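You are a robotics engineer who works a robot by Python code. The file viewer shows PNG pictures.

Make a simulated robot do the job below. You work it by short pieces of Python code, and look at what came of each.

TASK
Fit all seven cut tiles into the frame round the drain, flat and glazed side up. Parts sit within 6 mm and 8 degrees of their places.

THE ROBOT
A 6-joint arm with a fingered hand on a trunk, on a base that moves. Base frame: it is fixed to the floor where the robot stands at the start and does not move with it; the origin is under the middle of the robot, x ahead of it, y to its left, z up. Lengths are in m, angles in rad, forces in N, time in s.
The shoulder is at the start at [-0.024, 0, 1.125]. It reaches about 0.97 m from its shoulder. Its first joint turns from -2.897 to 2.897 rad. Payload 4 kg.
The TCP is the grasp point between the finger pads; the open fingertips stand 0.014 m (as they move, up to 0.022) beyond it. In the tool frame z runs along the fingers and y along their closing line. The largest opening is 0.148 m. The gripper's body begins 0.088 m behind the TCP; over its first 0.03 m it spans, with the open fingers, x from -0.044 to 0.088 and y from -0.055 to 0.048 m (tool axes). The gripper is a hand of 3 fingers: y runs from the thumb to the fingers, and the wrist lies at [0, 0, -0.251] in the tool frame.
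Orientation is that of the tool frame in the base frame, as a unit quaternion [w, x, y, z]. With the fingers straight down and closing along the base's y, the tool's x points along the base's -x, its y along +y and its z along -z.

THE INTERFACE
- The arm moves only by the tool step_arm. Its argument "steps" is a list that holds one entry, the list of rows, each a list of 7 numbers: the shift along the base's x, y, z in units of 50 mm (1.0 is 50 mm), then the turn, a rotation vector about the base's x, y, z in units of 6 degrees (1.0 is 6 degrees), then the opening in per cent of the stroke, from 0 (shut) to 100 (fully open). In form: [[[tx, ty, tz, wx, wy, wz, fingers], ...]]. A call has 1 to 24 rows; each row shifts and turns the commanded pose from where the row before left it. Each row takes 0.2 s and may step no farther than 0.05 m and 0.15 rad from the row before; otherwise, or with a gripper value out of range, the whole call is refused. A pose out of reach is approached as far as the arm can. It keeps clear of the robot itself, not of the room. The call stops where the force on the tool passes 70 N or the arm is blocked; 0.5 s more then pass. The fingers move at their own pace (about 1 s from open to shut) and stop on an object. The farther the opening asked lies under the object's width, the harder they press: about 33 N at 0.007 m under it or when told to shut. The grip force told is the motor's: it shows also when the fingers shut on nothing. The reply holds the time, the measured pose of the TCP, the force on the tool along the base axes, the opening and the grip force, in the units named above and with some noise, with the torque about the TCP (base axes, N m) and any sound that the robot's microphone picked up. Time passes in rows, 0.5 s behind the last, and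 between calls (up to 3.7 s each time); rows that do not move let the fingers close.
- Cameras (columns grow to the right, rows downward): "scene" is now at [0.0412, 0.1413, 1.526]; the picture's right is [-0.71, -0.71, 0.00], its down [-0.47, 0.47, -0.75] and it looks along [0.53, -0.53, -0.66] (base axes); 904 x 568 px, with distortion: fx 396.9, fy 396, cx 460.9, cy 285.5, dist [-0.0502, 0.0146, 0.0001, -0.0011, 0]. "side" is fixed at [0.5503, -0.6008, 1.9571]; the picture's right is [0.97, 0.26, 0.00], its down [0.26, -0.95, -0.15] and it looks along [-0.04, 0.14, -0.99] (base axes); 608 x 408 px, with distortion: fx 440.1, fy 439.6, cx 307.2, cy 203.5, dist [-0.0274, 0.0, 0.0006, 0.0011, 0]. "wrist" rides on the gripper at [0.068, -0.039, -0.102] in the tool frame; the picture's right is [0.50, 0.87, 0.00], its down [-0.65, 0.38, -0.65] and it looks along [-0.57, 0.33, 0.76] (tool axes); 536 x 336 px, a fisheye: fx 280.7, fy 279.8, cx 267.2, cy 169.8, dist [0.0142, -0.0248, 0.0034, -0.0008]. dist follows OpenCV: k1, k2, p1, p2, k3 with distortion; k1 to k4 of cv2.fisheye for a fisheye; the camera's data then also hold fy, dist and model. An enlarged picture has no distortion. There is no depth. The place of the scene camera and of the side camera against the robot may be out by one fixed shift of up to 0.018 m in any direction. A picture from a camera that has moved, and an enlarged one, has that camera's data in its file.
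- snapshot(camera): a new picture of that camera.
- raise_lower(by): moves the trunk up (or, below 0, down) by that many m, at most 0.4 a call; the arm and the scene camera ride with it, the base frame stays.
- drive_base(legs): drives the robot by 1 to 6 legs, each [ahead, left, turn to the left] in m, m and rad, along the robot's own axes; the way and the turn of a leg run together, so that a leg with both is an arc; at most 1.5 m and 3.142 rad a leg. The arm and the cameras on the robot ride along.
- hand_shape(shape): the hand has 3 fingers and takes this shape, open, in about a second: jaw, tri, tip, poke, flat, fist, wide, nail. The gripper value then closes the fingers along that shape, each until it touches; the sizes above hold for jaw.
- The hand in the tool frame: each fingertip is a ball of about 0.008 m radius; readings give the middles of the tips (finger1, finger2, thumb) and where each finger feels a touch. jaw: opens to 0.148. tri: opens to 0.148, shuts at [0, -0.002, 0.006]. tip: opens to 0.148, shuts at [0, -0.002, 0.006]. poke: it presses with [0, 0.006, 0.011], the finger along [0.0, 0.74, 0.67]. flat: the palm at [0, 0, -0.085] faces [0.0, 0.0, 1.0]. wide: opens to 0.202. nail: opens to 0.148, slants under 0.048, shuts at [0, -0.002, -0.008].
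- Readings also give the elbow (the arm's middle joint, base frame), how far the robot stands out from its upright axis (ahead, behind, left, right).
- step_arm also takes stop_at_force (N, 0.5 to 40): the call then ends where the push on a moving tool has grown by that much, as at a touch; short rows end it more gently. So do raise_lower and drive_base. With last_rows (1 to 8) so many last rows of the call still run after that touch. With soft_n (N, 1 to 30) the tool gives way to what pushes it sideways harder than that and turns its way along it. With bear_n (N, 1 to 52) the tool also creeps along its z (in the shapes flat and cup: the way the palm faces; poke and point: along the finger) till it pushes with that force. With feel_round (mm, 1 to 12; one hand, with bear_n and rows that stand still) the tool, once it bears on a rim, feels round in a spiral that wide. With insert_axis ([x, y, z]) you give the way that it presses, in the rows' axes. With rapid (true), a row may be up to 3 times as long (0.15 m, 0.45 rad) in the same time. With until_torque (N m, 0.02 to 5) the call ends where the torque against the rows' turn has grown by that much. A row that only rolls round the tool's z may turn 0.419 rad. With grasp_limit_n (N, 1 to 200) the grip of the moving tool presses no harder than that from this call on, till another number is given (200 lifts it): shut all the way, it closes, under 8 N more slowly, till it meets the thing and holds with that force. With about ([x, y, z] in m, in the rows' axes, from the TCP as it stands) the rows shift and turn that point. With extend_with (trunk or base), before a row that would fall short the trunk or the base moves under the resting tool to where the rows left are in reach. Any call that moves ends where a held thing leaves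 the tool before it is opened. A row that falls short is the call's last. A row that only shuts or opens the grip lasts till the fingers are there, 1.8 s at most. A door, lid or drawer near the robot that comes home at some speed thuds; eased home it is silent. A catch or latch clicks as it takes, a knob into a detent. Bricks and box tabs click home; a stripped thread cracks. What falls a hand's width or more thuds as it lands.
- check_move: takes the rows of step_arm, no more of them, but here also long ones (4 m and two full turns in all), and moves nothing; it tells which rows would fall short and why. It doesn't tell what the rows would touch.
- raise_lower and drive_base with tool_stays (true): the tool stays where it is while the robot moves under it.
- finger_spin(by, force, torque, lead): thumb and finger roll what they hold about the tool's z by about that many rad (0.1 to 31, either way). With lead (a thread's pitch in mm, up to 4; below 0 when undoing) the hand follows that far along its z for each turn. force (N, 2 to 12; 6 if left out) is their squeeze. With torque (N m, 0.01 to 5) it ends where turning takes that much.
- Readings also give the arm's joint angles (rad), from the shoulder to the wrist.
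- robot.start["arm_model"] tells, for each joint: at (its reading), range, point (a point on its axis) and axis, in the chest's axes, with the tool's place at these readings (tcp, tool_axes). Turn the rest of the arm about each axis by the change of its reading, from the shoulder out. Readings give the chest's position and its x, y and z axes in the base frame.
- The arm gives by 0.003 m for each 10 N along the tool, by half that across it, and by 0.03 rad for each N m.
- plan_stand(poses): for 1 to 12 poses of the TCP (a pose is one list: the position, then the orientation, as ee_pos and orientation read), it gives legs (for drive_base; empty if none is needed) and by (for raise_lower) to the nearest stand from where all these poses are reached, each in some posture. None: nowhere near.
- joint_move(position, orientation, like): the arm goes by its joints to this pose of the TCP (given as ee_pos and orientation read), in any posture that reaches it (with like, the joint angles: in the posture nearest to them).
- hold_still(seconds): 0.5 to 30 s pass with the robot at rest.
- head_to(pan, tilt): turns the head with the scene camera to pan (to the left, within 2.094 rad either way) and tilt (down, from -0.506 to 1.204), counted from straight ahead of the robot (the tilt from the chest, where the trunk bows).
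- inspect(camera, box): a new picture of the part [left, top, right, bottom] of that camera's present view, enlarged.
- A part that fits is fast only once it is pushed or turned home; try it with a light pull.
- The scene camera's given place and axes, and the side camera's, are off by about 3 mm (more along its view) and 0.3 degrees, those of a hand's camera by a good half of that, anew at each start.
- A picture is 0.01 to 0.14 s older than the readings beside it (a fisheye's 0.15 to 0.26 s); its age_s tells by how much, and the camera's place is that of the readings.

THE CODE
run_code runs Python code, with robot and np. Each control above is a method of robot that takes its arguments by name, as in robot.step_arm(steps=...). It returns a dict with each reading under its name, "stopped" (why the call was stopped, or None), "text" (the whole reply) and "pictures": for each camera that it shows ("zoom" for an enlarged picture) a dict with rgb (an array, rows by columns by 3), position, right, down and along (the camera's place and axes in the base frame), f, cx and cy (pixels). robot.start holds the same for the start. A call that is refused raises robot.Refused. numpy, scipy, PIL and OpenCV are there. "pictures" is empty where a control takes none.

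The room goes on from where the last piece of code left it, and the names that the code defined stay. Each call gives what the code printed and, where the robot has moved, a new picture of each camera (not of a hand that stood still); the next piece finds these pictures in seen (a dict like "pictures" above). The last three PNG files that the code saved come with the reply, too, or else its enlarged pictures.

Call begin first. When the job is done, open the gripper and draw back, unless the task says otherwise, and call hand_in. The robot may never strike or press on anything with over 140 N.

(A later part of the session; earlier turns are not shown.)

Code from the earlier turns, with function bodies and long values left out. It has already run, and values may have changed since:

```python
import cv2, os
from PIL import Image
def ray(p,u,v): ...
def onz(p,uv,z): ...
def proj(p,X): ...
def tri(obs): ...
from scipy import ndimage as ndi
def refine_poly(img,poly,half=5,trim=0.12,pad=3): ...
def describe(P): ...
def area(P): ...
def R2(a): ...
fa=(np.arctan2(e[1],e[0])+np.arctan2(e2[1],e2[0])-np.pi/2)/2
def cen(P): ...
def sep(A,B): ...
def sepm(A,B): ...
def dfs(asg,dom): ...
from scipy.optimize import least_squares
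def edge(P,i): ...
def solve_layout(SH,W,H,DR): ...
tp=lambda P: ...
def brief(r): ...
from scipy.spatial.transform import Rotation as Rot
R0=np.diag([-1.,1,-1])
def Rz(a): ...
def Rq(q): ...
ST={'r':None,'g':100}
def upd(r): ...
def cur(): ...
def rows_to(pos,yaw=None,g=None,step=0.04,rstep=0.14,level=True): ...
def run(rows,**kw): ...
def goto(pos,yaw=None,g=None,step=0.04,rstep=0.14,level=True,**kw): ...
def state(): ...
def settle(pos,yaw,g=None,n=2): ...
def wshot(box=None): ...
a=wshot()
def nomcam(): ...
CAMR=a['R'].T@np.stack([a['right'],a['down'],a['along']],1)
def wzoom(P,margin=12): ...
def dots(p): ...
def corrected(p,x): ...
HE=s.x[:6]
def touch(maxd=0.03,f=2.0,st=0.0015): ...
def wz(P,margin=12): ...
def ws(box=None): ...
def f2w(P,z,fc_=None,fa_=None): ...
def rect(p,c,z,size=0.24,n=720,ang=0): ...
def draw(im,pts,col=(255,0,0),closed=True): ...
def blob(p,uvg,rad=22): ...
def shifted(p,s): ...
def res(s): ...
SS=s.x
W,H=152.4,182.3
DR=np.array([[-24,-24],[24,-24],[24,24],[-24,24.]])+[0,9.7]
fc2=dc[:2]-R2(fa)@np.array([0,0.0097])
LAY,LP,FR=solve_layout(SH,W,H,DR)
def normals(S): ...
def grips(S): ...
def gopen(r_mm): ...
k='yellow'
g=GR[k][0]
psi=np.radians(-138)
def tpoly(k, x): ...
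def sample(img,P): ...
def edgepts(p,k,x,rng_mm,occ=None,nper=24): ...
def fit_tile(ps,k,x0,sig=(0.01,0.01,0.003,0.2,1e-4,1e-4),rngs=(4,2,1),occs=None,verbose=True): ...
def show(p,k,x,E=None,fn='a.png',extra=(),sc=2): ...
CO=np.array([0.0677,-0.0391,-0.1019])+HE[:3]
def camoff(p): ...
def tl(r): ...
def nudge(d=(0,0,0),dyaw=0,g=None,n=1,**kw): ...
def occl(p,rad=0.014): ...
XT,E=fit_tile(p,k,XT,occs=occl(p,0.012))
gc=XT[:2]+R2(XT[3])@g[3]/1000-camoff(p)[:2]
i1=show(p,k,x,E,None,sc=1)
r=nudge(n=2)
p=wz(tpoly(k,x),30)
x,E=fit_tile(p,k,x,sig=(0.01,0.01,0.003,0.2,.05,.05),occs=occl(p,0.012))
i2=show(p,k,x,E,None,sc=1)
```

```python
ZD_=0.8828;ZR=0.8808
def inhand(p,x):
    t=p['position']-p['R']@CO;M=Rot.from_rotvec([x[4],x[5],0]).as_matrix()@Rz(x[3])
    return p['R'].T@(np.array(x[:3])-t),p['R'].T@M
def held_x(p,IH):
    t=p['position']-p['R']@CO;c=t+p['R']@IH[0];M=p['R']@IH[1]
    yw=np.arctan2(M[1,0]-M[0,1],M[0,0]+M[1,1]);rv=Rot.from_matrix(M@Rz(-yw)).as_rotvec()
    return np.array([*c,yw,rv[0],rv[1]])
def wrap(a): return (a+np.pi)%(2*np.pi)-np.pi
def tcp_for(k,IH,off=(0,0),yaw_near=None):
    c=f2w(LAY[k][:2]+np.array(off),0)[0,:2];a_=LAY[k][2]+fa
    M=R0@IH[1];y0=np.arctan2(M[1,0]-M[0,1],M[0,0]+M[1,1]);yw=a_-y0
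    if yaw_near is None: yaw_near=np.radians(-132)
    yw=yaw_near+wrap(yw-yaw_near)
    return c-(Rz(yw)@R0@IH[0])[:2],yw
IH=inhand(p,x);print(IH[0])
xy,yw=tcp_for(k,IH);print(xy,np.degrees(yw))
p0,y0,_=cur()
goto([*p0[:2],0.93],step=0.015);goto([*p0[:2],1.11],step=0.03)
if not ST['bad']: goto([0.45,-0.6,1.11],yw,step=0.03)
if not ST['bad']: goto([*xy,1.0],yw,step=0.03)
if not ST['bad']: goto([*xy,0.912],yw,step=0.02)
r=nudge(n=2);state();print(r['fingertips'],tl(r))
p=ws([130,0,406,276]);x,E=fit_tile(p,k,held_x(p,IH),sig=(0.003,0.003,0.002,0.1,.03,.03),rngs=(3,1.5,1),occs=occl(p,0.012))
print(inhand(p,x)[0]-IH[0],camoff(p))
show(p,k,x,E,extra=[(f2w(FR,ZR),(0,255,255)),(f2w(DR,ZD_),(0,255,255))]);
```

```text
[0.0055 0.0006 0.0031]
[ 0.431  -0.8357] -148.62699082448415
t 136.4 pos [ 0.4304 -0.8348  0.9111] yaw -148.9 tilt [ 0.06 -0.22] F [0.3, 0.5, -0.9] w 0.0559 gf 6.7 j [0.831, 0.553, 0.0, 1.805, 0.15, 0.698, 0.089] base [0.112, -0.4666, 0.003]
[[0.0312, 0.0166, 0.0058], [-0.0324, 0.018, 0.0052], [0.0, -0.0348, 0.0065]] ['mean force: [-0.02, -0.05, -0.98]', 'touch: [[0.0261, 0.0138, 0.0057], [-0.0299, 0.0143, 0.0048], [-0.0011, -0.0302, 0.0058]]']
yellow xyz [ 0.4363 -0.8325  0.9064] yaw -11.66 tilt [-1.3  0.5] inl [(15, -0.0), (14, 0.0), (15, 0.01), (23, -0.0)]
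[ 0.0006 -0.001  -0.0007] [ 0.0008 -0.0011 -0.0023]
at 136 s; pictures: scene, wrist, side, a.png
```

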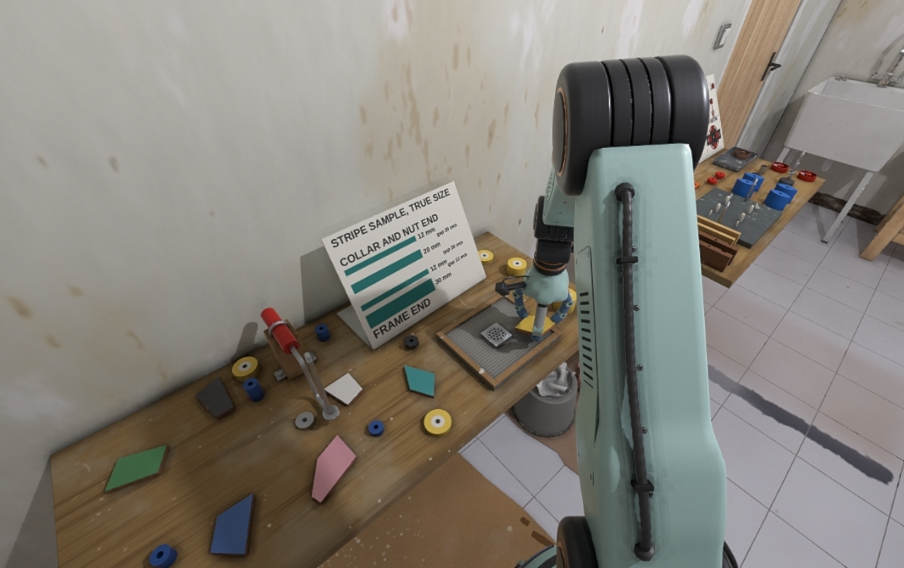

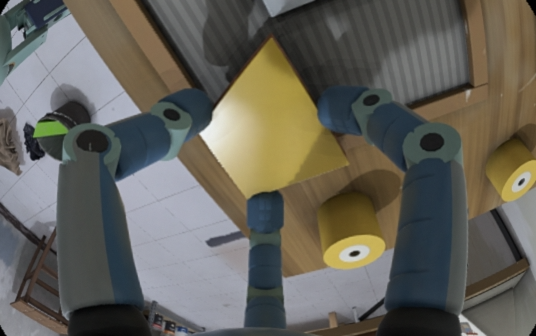

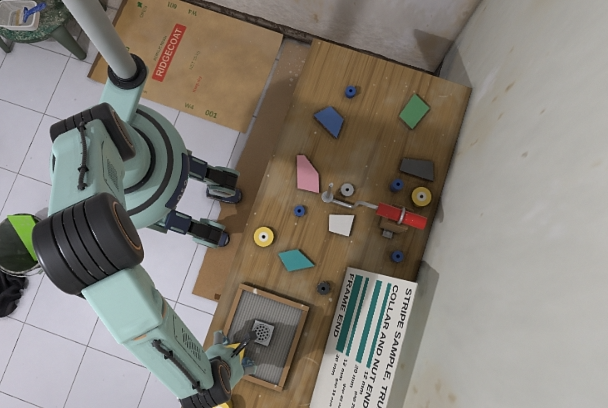

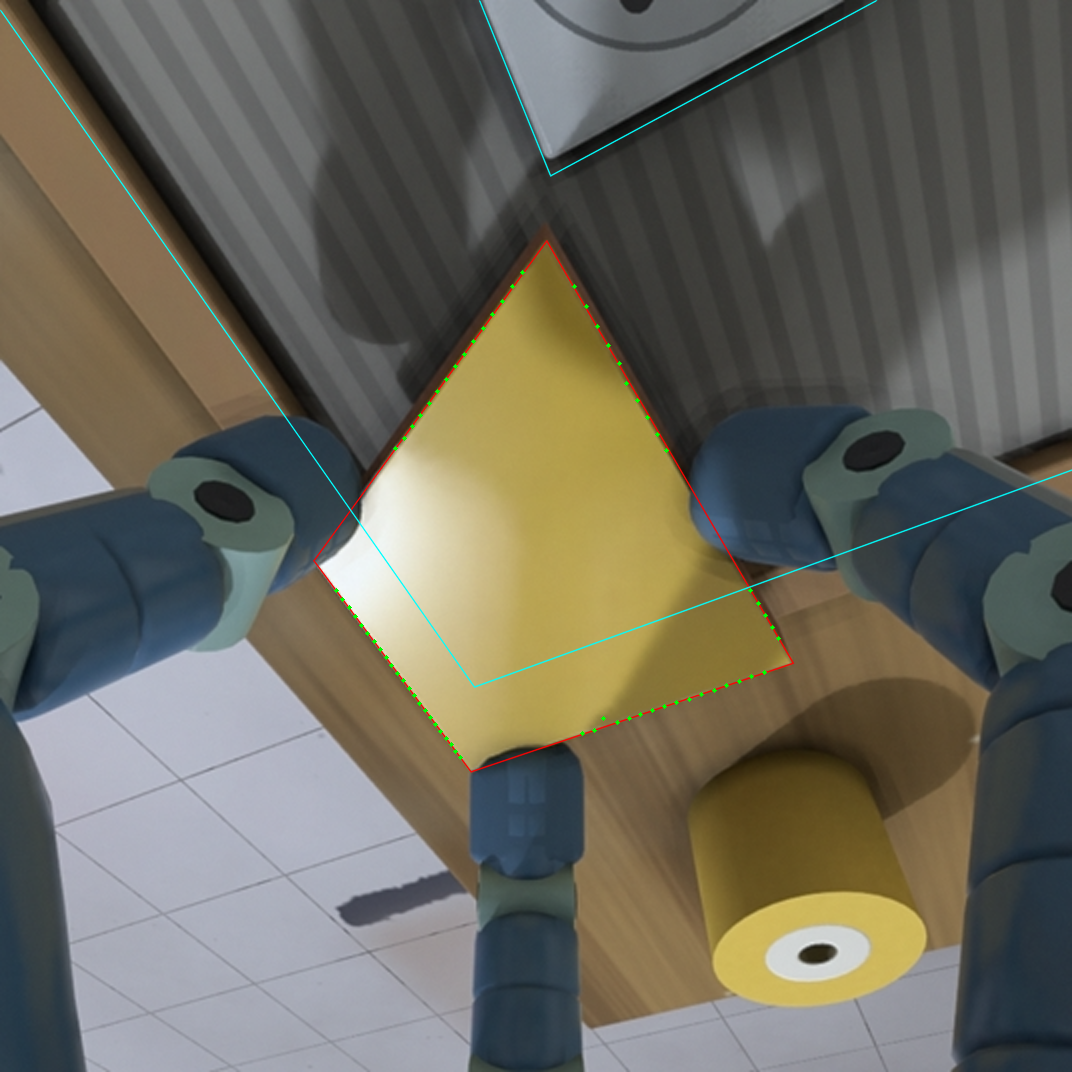

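```python
def multi(boxes):
    ps=[ws(b) for b in boxes]
    pos=np.mean([p['position'] for p in ps],0)
    for p in ps:
        p['position']=pos
        for kk in('right','down','along'): p[kk]=ps[0][kk]
    return ps
def movecam(p,c):
    # c: dx,dy,dz, rx,ry,rz (world) about the camera
    q_=dict(p);Rr=Rot.from_rotvec(c[3:6]).as_matrix();q_['position']=p['position']+np.array(c[:3])
    for kk in('right','down','along'): q_[kk]=Rr@p[kk]
    return q_
FO=np.array([[-1,-1],[1,-1],[1,1],[-1,1]])*[W/2+12,H/2+12]
def segs_frame(placed={}):
    S=[]
    for P,z,sg,tag in ((DR,ZD_,1,'drain'),(FR,ZR,-1,'in'),(FO,ZR,1,'out')):
        V=f2w(P,z)
        for i in range(4):
            a_,b_=V[i],V[(i+1)%4]
            S.append((a_,b_,tag+str(i)) if sg>0 else (b_,a_,tag+str(i)))
    for kk,xx in placed.items():
        V=tpoly(kk,xx)
        for i in range(len(V)): S.append((V[i],V[(i+1)%len(V)],kk+str(i)))
    return S
def handmask(p,heldV=None):
    m=np.zeros(p['rgb'].shape[:2],np.uint8);t=p['position']-p['R']@CO
    for tip in ST['r']['fingertips']:
        tip=np.array(tip);u=np.r_[tip[:2]/np.linalg.norm(tip[:2]),0]
        rr=np.linalg.norm(tip[:2])
        chain=[tip,tip+u*0.012+[0,0,-0.014],u*max(rr+0.02,0.058)+[0,0,-0.034],u*0.042+[0,0,-0.085]]
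        for a_,b_ in zip(chain[:-1],chain[1:]):
            for s_ in np.linspace(0,1,10):
                X=t+p['R']@(a_+s_*(b_-a_));dep=(X-p['position'])@p['along']
                if dep<0.02: continue
                uv=proj(p,[X])[0];cv2.circle(m,(int(uv[0]),int(uv[1])),int(0.0145*p['f']*np.linalg.norm(X-p['position'])/dep**2),1,-1)
    if heldV is not None:
        uv=proj(p,np.r_[heldV,heldV-[0,0,0.012]]);mm=np.zeros_like(m)
        cv2.fillConvexPoly(mm,cv2.convexHull(uv.astype(np.int32)),1);m|=cv2.dilate(mm,np.ones((7,7),np.uint8))
    return m
def segpts(p,S,rg,mask):
    img=p['rgb'].astype(float);Hh,Ww=img.shape[:2];out=[]
    for si,(a_,b_,tag) in enumerate(S):
        L=np.linalg.norm(b_-a_);t=(b_-a_)/L;n=np.array([t[1],-t[0],0])
        ss=np.arange(0.003,L-0.003,0.0025);oo=np.arange(-rg-.8,rg+.81,0.1)/1000
        X=a_+ss[:,None,None]*t+oo[None,:,None]*n
        if len(ss)==0: continue
        dep=(X-p['position'])@p['along']
        UV=proj(p,X.reshape(-1,3)).reshape(len(ss),len(oo),2)
        for j in range(len(ss)):
            P=UV[j]
            if dep[j].min()<0.03 or P.min()<1 or P[:,0].max()>Ww-2 or P[:,1].max()>Hh-2: continue
            if mask[P[:,1].astype(int),P[:,0].astype(int)].any(): continue
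            pxs=np.linalg.norm(P[-1]-P[0])/len(oo)
            if pxs<0.13: continue
            v=sample(img,P);gr=np.linalg.norm(np.gradient(ndi.gaussian_filter1d(v,max(1,0.7/pxs),axis=0),axis=0),axis=1)/pxs
            gr[:4]=0;gr[-4:]=0
            if gr.max()<3.5: continue
            idx=[q for q in range(1,len(gr)-1) if gr[q]>=(0.3 if tag.startswith('in') else 0.5)*gr.max() and gr[q]>=gr[q-1] and gr[q]>=gr[q+1]]
            q=idx[0]
            if not tag.startswith('in'):
                for q2 in idx[1:]:
                    if oo[q2]-oo[q]<0.0007 and gr[q2]>gr[q]: q=q2
            out.append((si,P[q]))
    return out
def fit_cam(ps,S,heldV=None,rngs=(3.5,2,1),sig=(.002,.002,.002,.003,.003,.006),verbose=True):
    c=np.zeros(6);masks=[handmask(p,heldV) for p in ps];A=np.array([s[0] for s in S]);B=np.array([s[1] for s in S])
    for rg in rngs:
        E=[]
        for p,m in zip(ps,masks):
            e=segpts(movecam(p,c),S,rg,m)
            if e: uv=np.array([q for i,q in e]);E.append((p,np.array([i for i,q in e]),ray(p,uv[:,0],uv[:,1]),uv))
        ii=np.concatenate([e[1] for e in E]);dd=np.concatenate([e[2] for e in E])
        def dist(c):
            o=ps[0]['position']+c[:3];d=dd@Rot.from_rotvec(c[3:]).as_matrix().T
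            Nn=np.cross(A-o,B-o);Nn/=np.linalg.norm(Nn,axis=1,keepdims=True)
            return (Nn[ii]*d).sum(1)*np.abs((A[ii,2]-o[2])/d[:,2])*1000
        def res(c):
            d=dist(c);sc=max(rg*0.2,0.3)
            return np.r_[np.sign(d)*sc*np.sqrt(np.log1p((d/sc)**2))/0.9,c/np.array(sig)]
        c=least_squares(res,c,x_scale=[.001]*3+[.01]*3).x
    d=dist(c)
    if verbose: print('cam corr',(c*1000).round(1),' '.join('%s:%d/%.2f'%(S[i][2],(ii==i).sum(),np.median(d[ii==i])) for i in np.unique(ii) if (ii==i).sum()>2))
    return c,E
def w2f(X): return (np.array(X)[...,:2]-fc2)@R2(fa)*1000
def clear(k,x,placed={}):
    P=w2f(tpoly(k,x));o={'L':P[:,0].min()+W/2,'R':W/2-P[:,0].max(),'B':P[:,1].min()+H/2,'T':H/2-P[:,1].max(),'drain':sep(P,DR)}
    for kk,xx in placed.items(): o[kk]=sep(P,w2f(tpoly(kk,xx)))
    return {a_:round(float(b_),1) for a_,b_ in o.items() if b_<9}
PL={}
def look_held(k,IH,fn='a.png',use_placed=True):
    ps=multi([[170,0,366,220],[30,0,266,236],[270,0,506,236]])
    x,E=fit_tile(ps[0],k,held_x(ps[0],IH),sig=(0.003,0.003,0.002,0.1,.03,.03),rngs=(3,1.5,1),occs=occl(ps[0],0.012))
    IH2=inhand(ps[0],x);S=segs_frame(PL if use_placed else {})
    c,Ec=fit_cam(ps,S,tpoly(k,x))
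    pc=[movecam(p,c) for p in ps];Rr=Rot.from_rotvec(c[3:]).as_matrix()
    xc=x.copy();xc[:3]=pc[0]['position']+Rr@(x[:3]-ps[0]['position']);xc[3]+=c[5];xc[4:]+=c[3:5]
    err=w2f(xc[:3])-LAY[k][:2];ea=wrap(xc[3]-LAY[k][2]-fa)
    print('tile top z %.4f'%xc[2],'err mm',err.round(2),'deg %.2f'%np.degrees(ea),'tilt',np.degrees(xc[4:]).round(1),clear(k,xc,PL))
    ims=[]
    for i in (1,0,2):
        im=pc[i]['rgb'].copy()
        for a_,b_,tag in S:
            X=a_+np.linspace(0,1,12)[:,None]*(b_-a_);X=X[(X-pc[i]['position'])@pc[i]['along']>0.03]
            if len(X)>1: draw(im,proj(pc[i],X),(0,255,255),False)
        draw(im,proj(pc[i],tpoly(k,xc)))
        for e in Ec:
            if e[0] is ps[i]:
                for q_ in e[3]: cv2.circle(im,(int(round(q_[0])),int(round(q_[1]))),1,(255,0,255),-1)
        ims.append(im)
    if fn: Image.fromarray(np.hstack(ims)).save(fn)
    return xc,err,ea,IH2
xc,err,ea,IH=look_held(k,IH)
xc,err,ea,IH=look_held(k,IH)
```

```text
yellow xyz [ 0.4364 -0.8324  0.9065] yaw -11.64 tilt [-1.4  0.5] inl [(16, -0.0), (10, -0.01), (12, 0.01), (22, 0.0)]
cam corr [-0.2 -1.2  2.3 -0.3  0.1  3.4] drain0:26/0.00 drain1:6/0.52 drain3:14/0.05 in0:11/-0.09 in1:26/-0.40 in3:40/-0.14 out0:13/0.01 out1:29/-0.21 out3:32/-0.40
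tile top z 0.9088 err mm [ 0.43 -0.37] deg -0.04 tilt [-1.4  0.5] {'L': 2.4, 'B': 1.5, 'drain': 2.7}
yellow xyz [ 0.4364 -0.8324  0.9065] yaw -11.64 tilt [-1.3  0.5] inl [(16, -0.01), (10, -0.02), (13, -0.0), (22, 0.0)]
cam corr [-0.2 -1.1  2.3 -0.3  0.1  3.5] drain0:26/-0.01 drain1:6/0.50 drain3:14/0.02 in0:11/-0.10 in1:26/-0.22 in3:40/-0.15 out0:13/0.02 out1:29/-0.15 out3:32/-0.34
tile top z 0.9088 err mm [ 0.44 -0.35] deg -0.04 tilt [-1.4  0.5] {'L': 2.5, 'B': 1.5, 'drain': 2.7}
at 136 s; pictures: a.png
```

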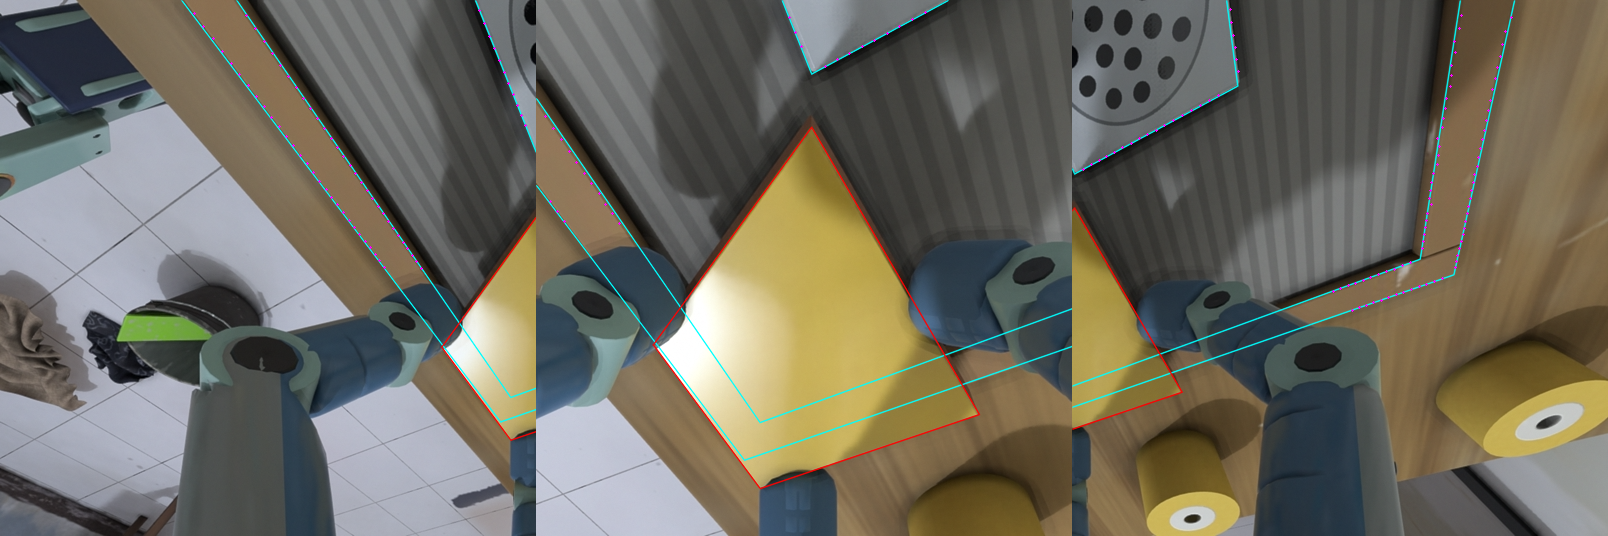

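```python
def correct(err,ea,dz=0,want=(0,0),n=2):
    # turn about the tile centre
    p_,y_,R_=cur();rc=(R_@IH[0])[:2]
    d=R2(fa)@(np.array(want)-err)/1000+(rc-R2(-ea)@rc)
    nudge((*d,dz),-ea,n=n);return nudge(n=1)
r=correct(err,ea,-0.0135,n=4);state();print(tl(r))
xc,err,ea,IH=look_held(k,IH)
```

```text
t 137.9 pos [ 0.4314 -0.8355  0.8969] yaw -148.9 tilt [ 0.06 -0.22] F [-0.4, 0.9, -1.0] w 0.055 gf 7.4 j [0.829, 0.578, 0.0, 1.808, 0.155, 0.668, 0.084] base [0.112, -0.4666, 0.003]
['mean force: [0.26, -0.22, -0.62]', 'touch: [[0.0248, 0.0147, 0.0063], [-0.0287, 0.0135, 0.0058], [-0.0011, -0.0293, 0.006]]']
yellow xyz [ 0.4346 -0.8327  0.894 ] yaw -12.58 tilt [-0.9  1.1] inl [(16, -0.01), (11, -0.02), (14, -0.01), (23, -0.0)]
cam corr [ 0.7 -1.4  0.8  0.2 -0.2  3.2] drain0:26/-0.04 drain1:5/0.37 drain3:14/0.13 in0:13/-0.07 in1:26/-0.28 in3:33/-0.13 out0:19/0.00 out1:29/-0.41 out3:60/-0.30
tile top z 0.8948 err mm [-0.44 -0.9 ] deg -0.99 tilt [-0.9  1.1] {'L': 1.1, 'B': 0.6, 'drain': 3.5}
at 138 s; pictures: scene, wrist, side, a.png
```

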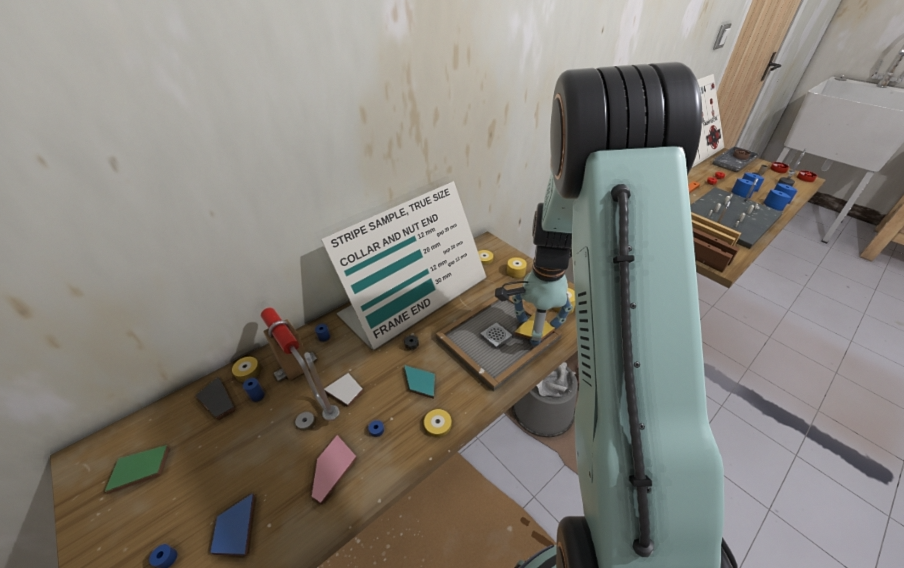

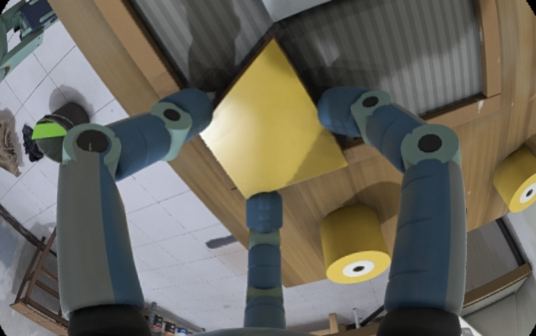

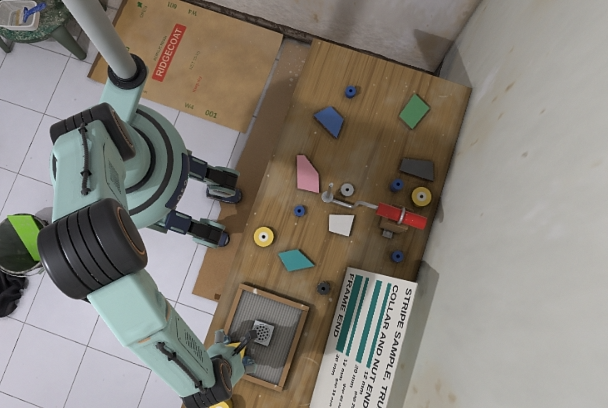

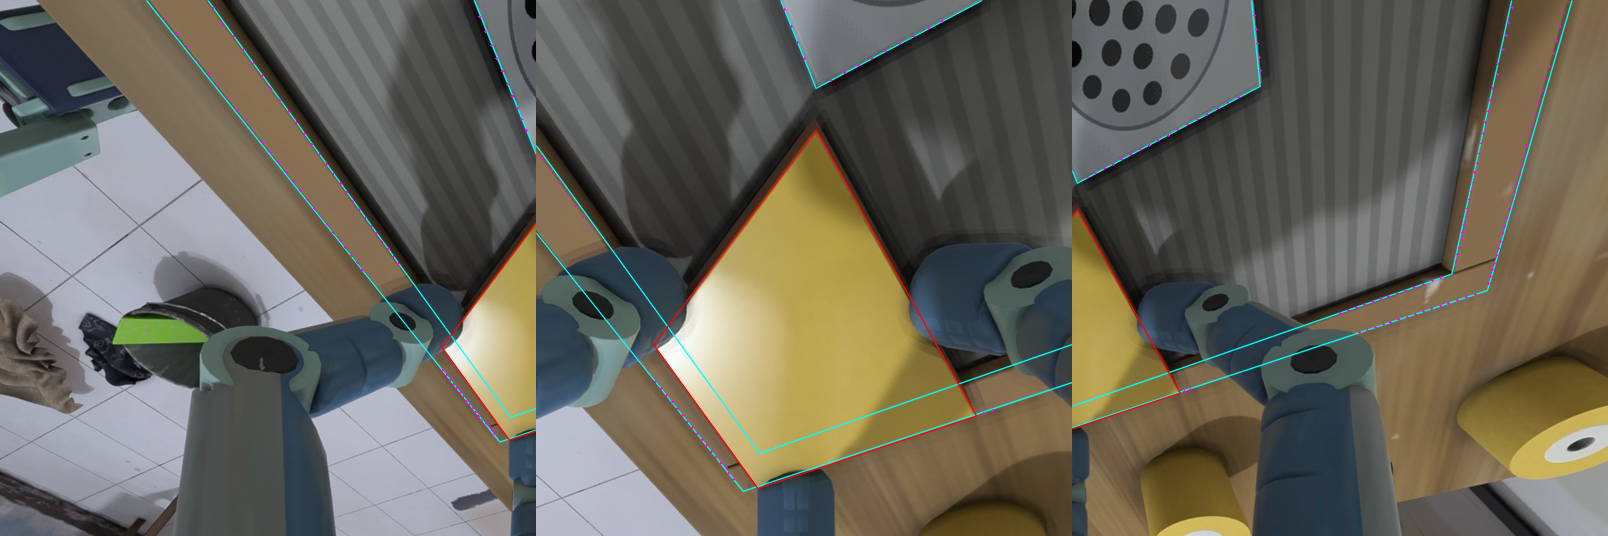

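```python
r=correct(err,ea,0,want=(0.4,0.4));
r=touch(0.005,f=1.5,st=0.0007);print(r['stopped'],tl(r));state()
xc,err,ea,IH=look_held(k,IH)
```

```text
stopped in row 8: the force on the tool changed by as much as was asked; the commanded pose now lies on the row's line, as far along as the tool got ['touch: [[0.0257, 0.0141, 0.0066], [-0.0304, 0.0142, 0.0072], [-0.001, -0.0301, 0.0058]]']
t 141.1 pos [ 0.4312 -0.8348  0.8921] yaw -148.0 tilt [ 0.06 -0.22] F [-0.1, 0.7, 0.3] w 0.0553 gf 7.3 j [0.826, 0.585, 0.0, 1.808, 0.154, 0.66, 0.075] base [0.112, -0.4666, 0.003]
yellow xyz [ 0.4368 -0.8324  0.8896] yaw -11.31 tilt [-1.1  1.2] inl [(15, -0.0), (10, -0.02), (14, 0.03), (23, -0.0)]
cam corr [-0.5 -0.6  1.1  1.1 -0.7  2.7] drain0:28/-0.10 drain1:6/0.45 drain3:14/0.15 in0:11/-0.06 in1:27/-0.33 in3:29/-0.10 out0:45/0.15 out1:30/-0.45 out3:64/-0.13
tile top z 0.8906 err mm [0.57 0.37] deg 0.25 tilt [-1.   1.1] {'L': 2.5, 'B': 2.1, 'drain': 2.0}
at 141 s; pictures: scene, wrist, side, a.png
```

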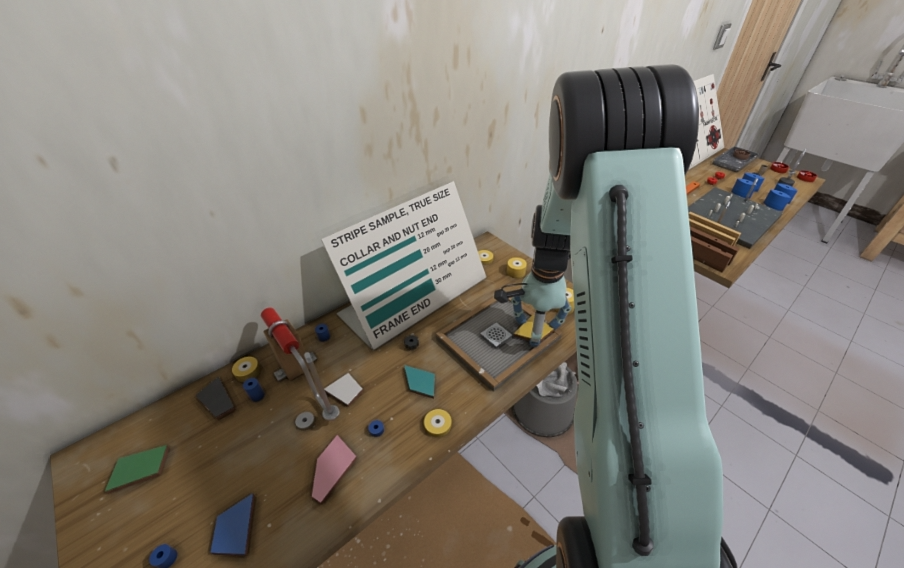

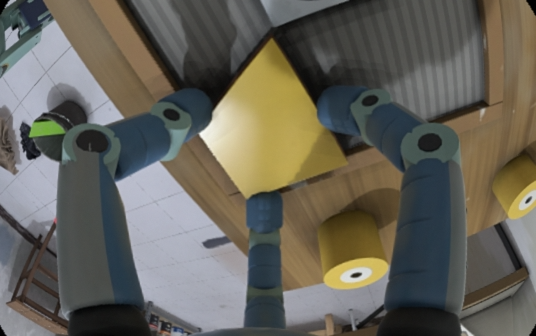

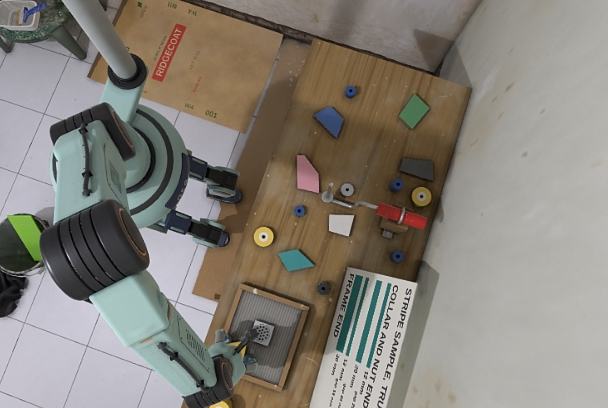

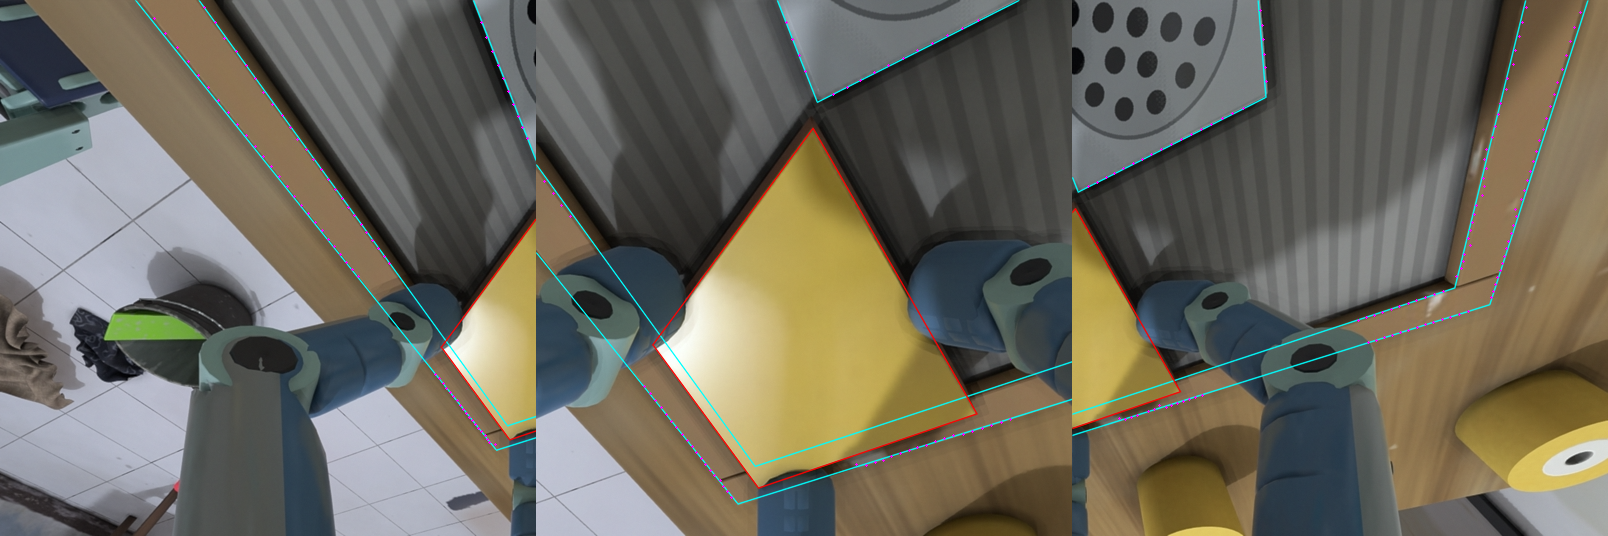

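```python
def release(extra=0.012):
    w=ST['r']['gripper_width'];r=nudge(g=(w+extra)/0.148*100);print(tl(r));r=nudge(n=1);print(r['gripper_width'],r['ft_force'],tl(r));return r
def lay_x(k): return np.array([*f2w(LAY[k][:2],ZD_)[0],LAY[k][2]+fa,0,0])
def look_placed(k,x0=None,fn='a.png'):
    if x0 is None: x0=PL.get(k,lay_x(k))
    uv=proj(nomcam(),tpoly(k,x0));cu=(uv.min(0)+uv.max(0))/2;h=max(70,(uv.max(0)-uv.min(0)).max()/2+25)
    ps=multi([[max(0,cu[0]-h),max(0,cu[1]-h),min(536,cu[0]+h),min(336,cu[1]+h)],[30,0,266,236],[270,0,506,236]])
    S=segs_frame({a_:b_ for a_,b_ in PL.items() if a_!=k});c,Ec=fit_cam(ps,S,tpoly(k,x0));pc=movecam(ps[0],c)
    x,E=fit_tile(pc,k,x0,sig=(0.004,0.004,0.003,0.1,.06,.06),rngs=(4,2,1),occs=occl(ps[0],0.012))
    print('top z %.4f'%x[2],'err',(w2f(x[:3])-LAY[k][:2]).round(2),'deg %.2f'%np.degrees(wrap(x[3]-LAY[k][2]-fa)),'corner z',((tpoly(k,x)[:,2]-ZD_)*1000).round(1),clear(k,x,{a_:b_ for a_,b_ in PL.items() if a_!=k}))
    show(pc,k,x,None,fn,extra=[(f2w(DR,ZD_),(0,255,255))]);return x
release();nudge((0,0,0.025),n=3);nudge(g=75,n=2)
PL[k]=look_placed(k)
```

```text
['mean force: [0.03, 0.24, 0.39]']
0.0663 [0.3, 0.1, 0.6] ['mean force: [0.05, 0.26, 0.13]']
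cam corr [-0.5 -0.6  1.4  1.7 -1.2  0.4] drain0:27/-0.18 drain1:7/0.26 drain3:15/0.08 in0:18/-0.31 in1:22/-0.02 in3:47/-0.15 out0:78/0.05 out1:22/-0.63 out3:81/-0.18
yellow xyz [ 0.4363 -0.8321  0.8849] yaw 348.34 tilt [-0.4  0. ] inl [(24, -0.0), (24, 0.01), (24, -0.0), (24, 0.01)]
top z 0.8849 err [0.22 1.28] deg -0.25 corner z [2.4 2.4 1.8 2. ] {'L': 2.2, 'B': 3.2, 'drain': 1.8}
at 145 s; pictures: scene, wrist, side, a.png
```

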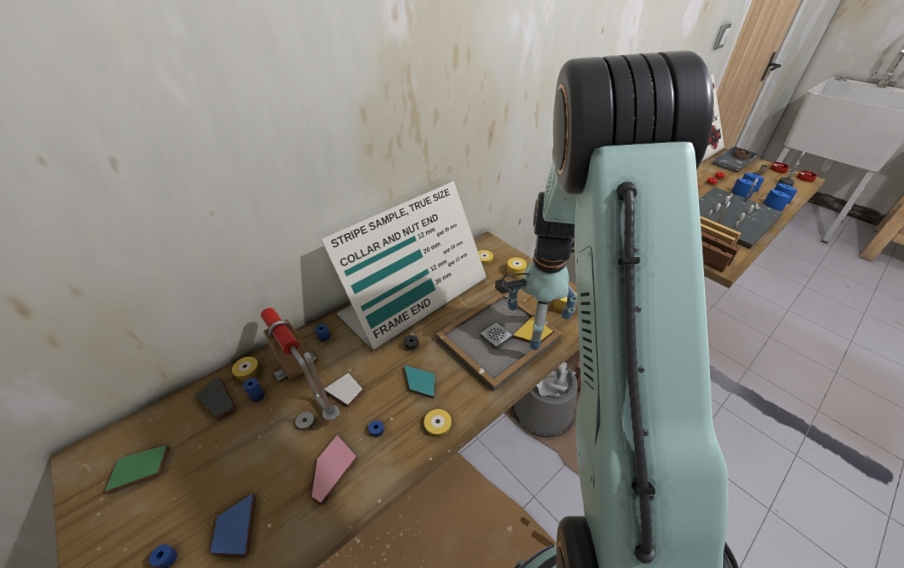

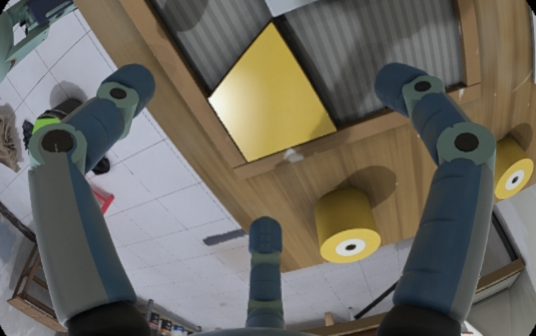

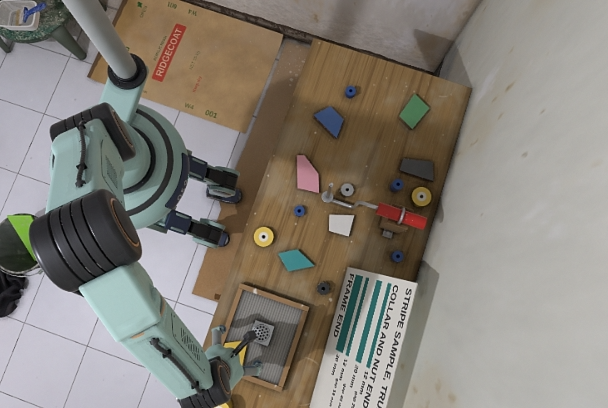

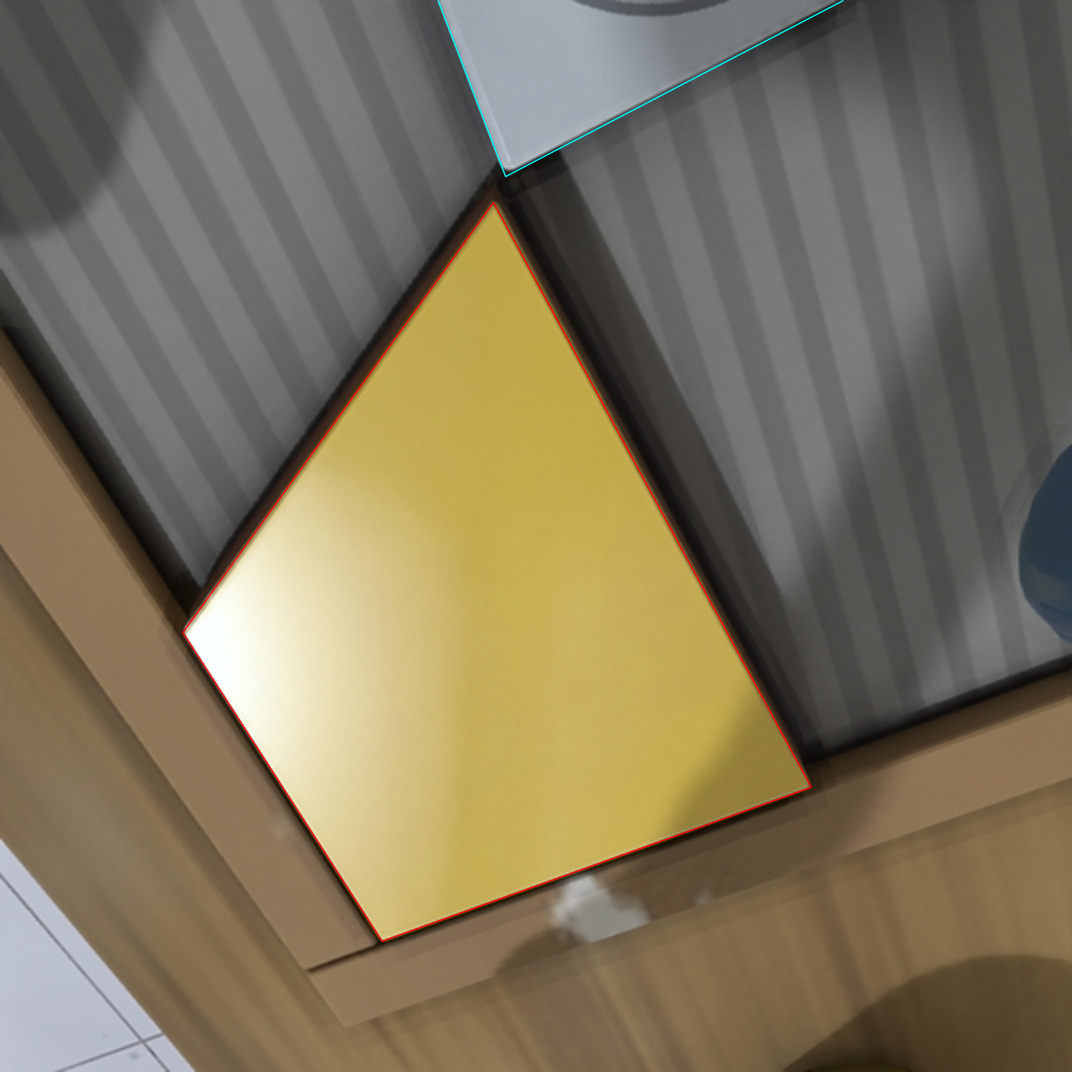

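```python
def drag(k,dmm,force=3.0,at=None,gop=10):
    x=PL[k];c=x[:2] if at is None else f2w(at,0)[0,:2]
    p_,y_,_=cur()
    goto([*(c+[0,0.001]),0.915],y_,g=gop);nudge(n=2);goto([*(c+[0,0.001]),0.904],y_)
    r=touch(0.012,f=1.5,st=0.001);print('touch z',r['ee_pos'][2])
    r=nudge(n=3,bear_n=force);print(r['ee_pos'],tl(r))
    d=R2(fa)@np.array(dmm)/1000
    r=nudge((*d,0),n=4,bear_n=force);print(r['ee_pos'],r['ft_force'],tl(r))
    r=nudge((0,0,0.004),n=2);nudge((0,0,0.016),n=1);nudge(g=75,n=2)
drag(k,(-1.5,-2.8))
PL[k]=look_placed(k)
```

```text
touch z 0.8975
[0.4364, -0.8316, 0.8969] ['mean force: [-0.05, 0.14, 2.96]', 'touch: [[0.0096, 0.0098, 0.0156], -, [-0.0029, -0.0158, 0.0141]]']
[0.4343, -0.8341, 0.8968] [0.3, 0.0, 1.8] ['touch: [[0.0123, 0.0076, 0.0151], -, [-0.0021, -0.0169, 0.0149]]']
cam corr [-0.7 -1.2  1.   1.4 -0.7  1.6] drain0:26/-0.19 drain1:7/0.29 drain3:19/0.07 in0:19/-0.31 in1:22/-0.13 in3:49/-0.12 out0:80/0.05 out1:22/-0.52 out3:78/-0.15
yellow xyz [ 0.4362 -0.8323  0.885 ] yaw 348.37 tilt [-0.4 -0.1] inl [(24, -0.0), (24, -0.02), (24, -0.02), (24, 0.01)]
top z 0.8850 err [0.16 1.11] deg -0.22 corner z [2.3 2.4 1.9 2. ] {'L': 2.1, 'B': 3.0, 'drain': 1.9}
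at 155 s; pictures: scene, wrist, side, a.png
```

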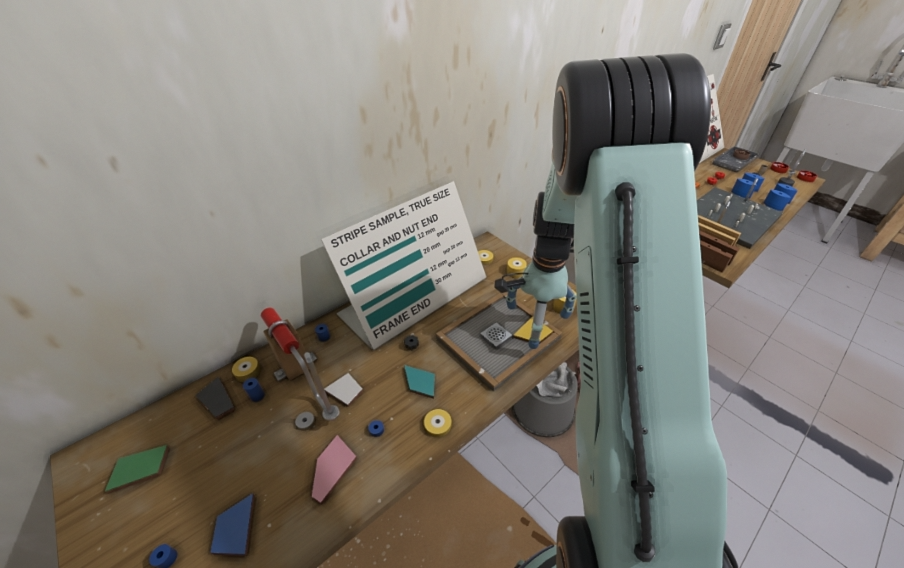

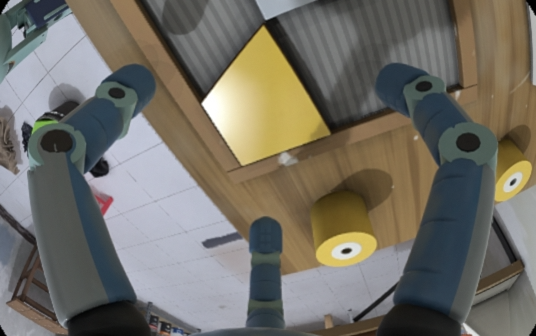

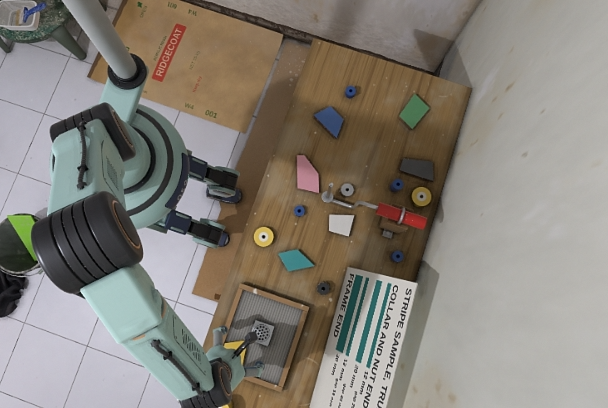

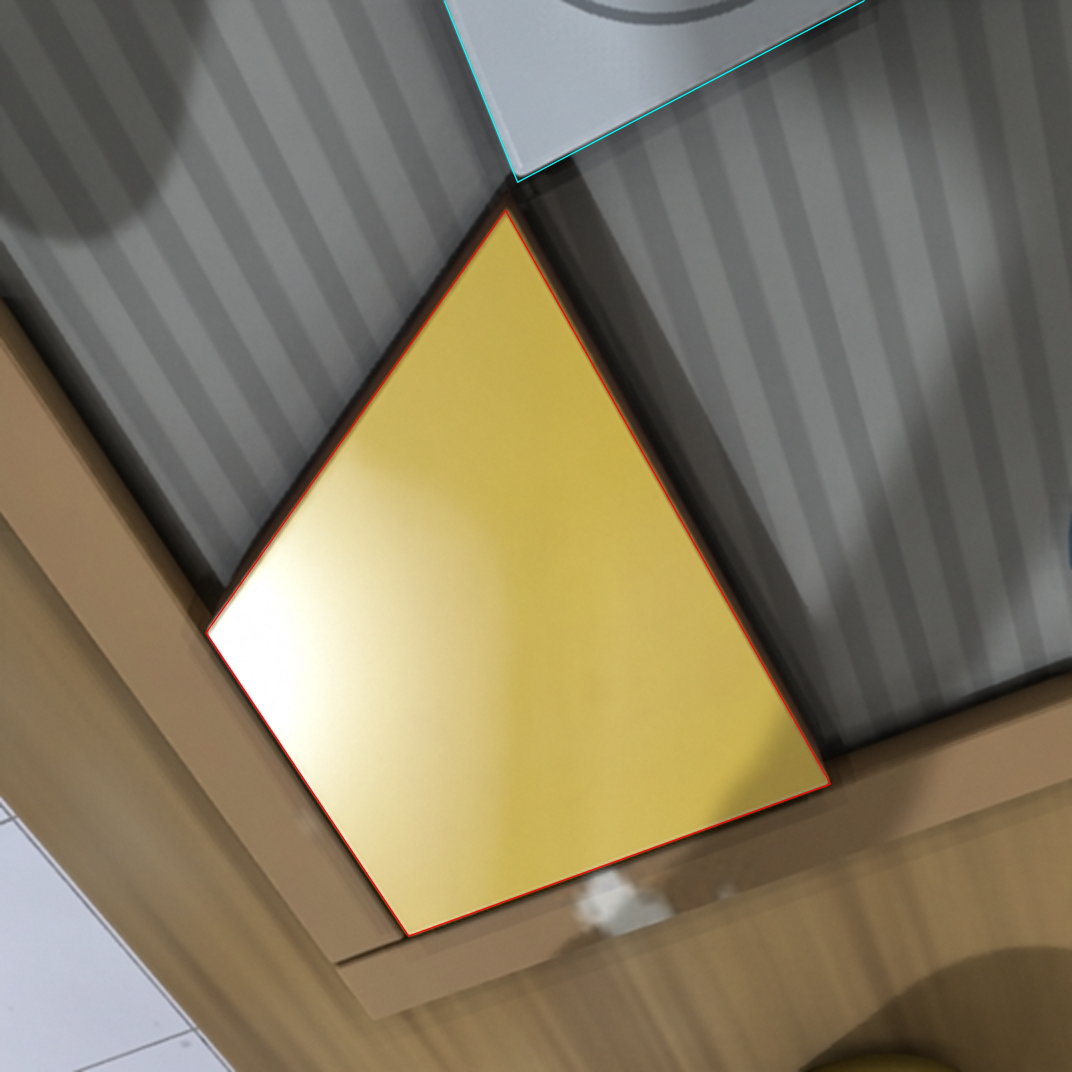

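```python
tc=dict(position=CO,right=CAMR[:,0],down=CAMR[:,1],along=CAMR[:,2],f=280.7,fy=279.8,cx=267.2,cy=169.8,dist=a['dist'],model='fisheye')
for nm,uv in (('mid r35',(94,140)),('dist r35',(173,115)),('mid r47',(71,140)),('dist r47',(147,105)),('mid r14',(133,149)),('dist r14',(210,128)),('mid r82',(68,140))):
    d=ray(tc,*uv)[0];X=CO+d*(0.011-CO[0])/d[0];print(nm,X)
p_,y_,_=cur();goto([*p_[:2],1.0],y_);goto([0.45,-0.6,1.12],np.radians(-100));goto([0.60,-0.22,1.12],np.radians(-90));goto([0.66,-0.22,1.0],np.radians(-90));upd(robot.hold_still(seconds=0.5));state()
def side_frame(fn='b.png'):
    zs=shifted(robot.inspect(camera='side',box=[195,285,325,391])['pictures']['zoom'],SS)
    im,f=rect(zs,fc2,ZD_,size=0.22,n=1000,ang=fa)
    return zs,im,f
zs,im,f=side_frame()
x,E=fit_tile(zs,'yellow',lay_x('yellow'),sig=(.004,.004,1e-5,.1,1e-4,1e-4),rngs=(3,2,1.5));print((w2f(x[:3])-LAY['yellow'][:2]))
draw(im,f(f2w(FR,0)),(0,255,255));draw(im,f(f2w(DR,0)),(0,255,255));draw(im,f(tpoly('yellow',x)));Image.fromarray(im).save('b.png')
VA=ws([100,0,436,336]);Image.fromarray(cv2.resize(VA['rgb'],None,fx=2,fy=2,interpolation=cv2.INTER_CUBIC)).save('a.png')
```

```text
mid r35 [ 0.011  -0.0621 -0.0446]
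dist r35 [ 0.011  -0.0445 -0.017 ]
mid r47 [ 0.011  -0.0679 -0.0483]
dist r47 [ 0.011  -0.0546 -0.0179]
mid r14 [ 0.011  -0.0504 -0.0414]
dist r14 [ 0.011  -0.03   -0.0149]
mid r82 [ 0.011  -0.0687 -0.0488]
t 161.7 pos [ 0.6596 -0.2189  0.9992] yaw -90.0 tilt [-0.08  0.24] F [-0.4, 0.3, -0.2] w 0.1101 gf 0.0 j [-0.414, 0.677, 0.0, 1.199, -0.052, 1.145, 0.438] base [0.112, -0.4666, 0.003]
yellow xyz [ 0.4353 -0.8333  0.8828] yaw 348.31 tilt [-0.  0.] inl [(24, 0.09), (24, 0.18), (24, 0.07), (24, 0.1)]
[-0.6429  0.0125]
at 162 s; pictures: scene, wrist, side, b.png, a.png
```

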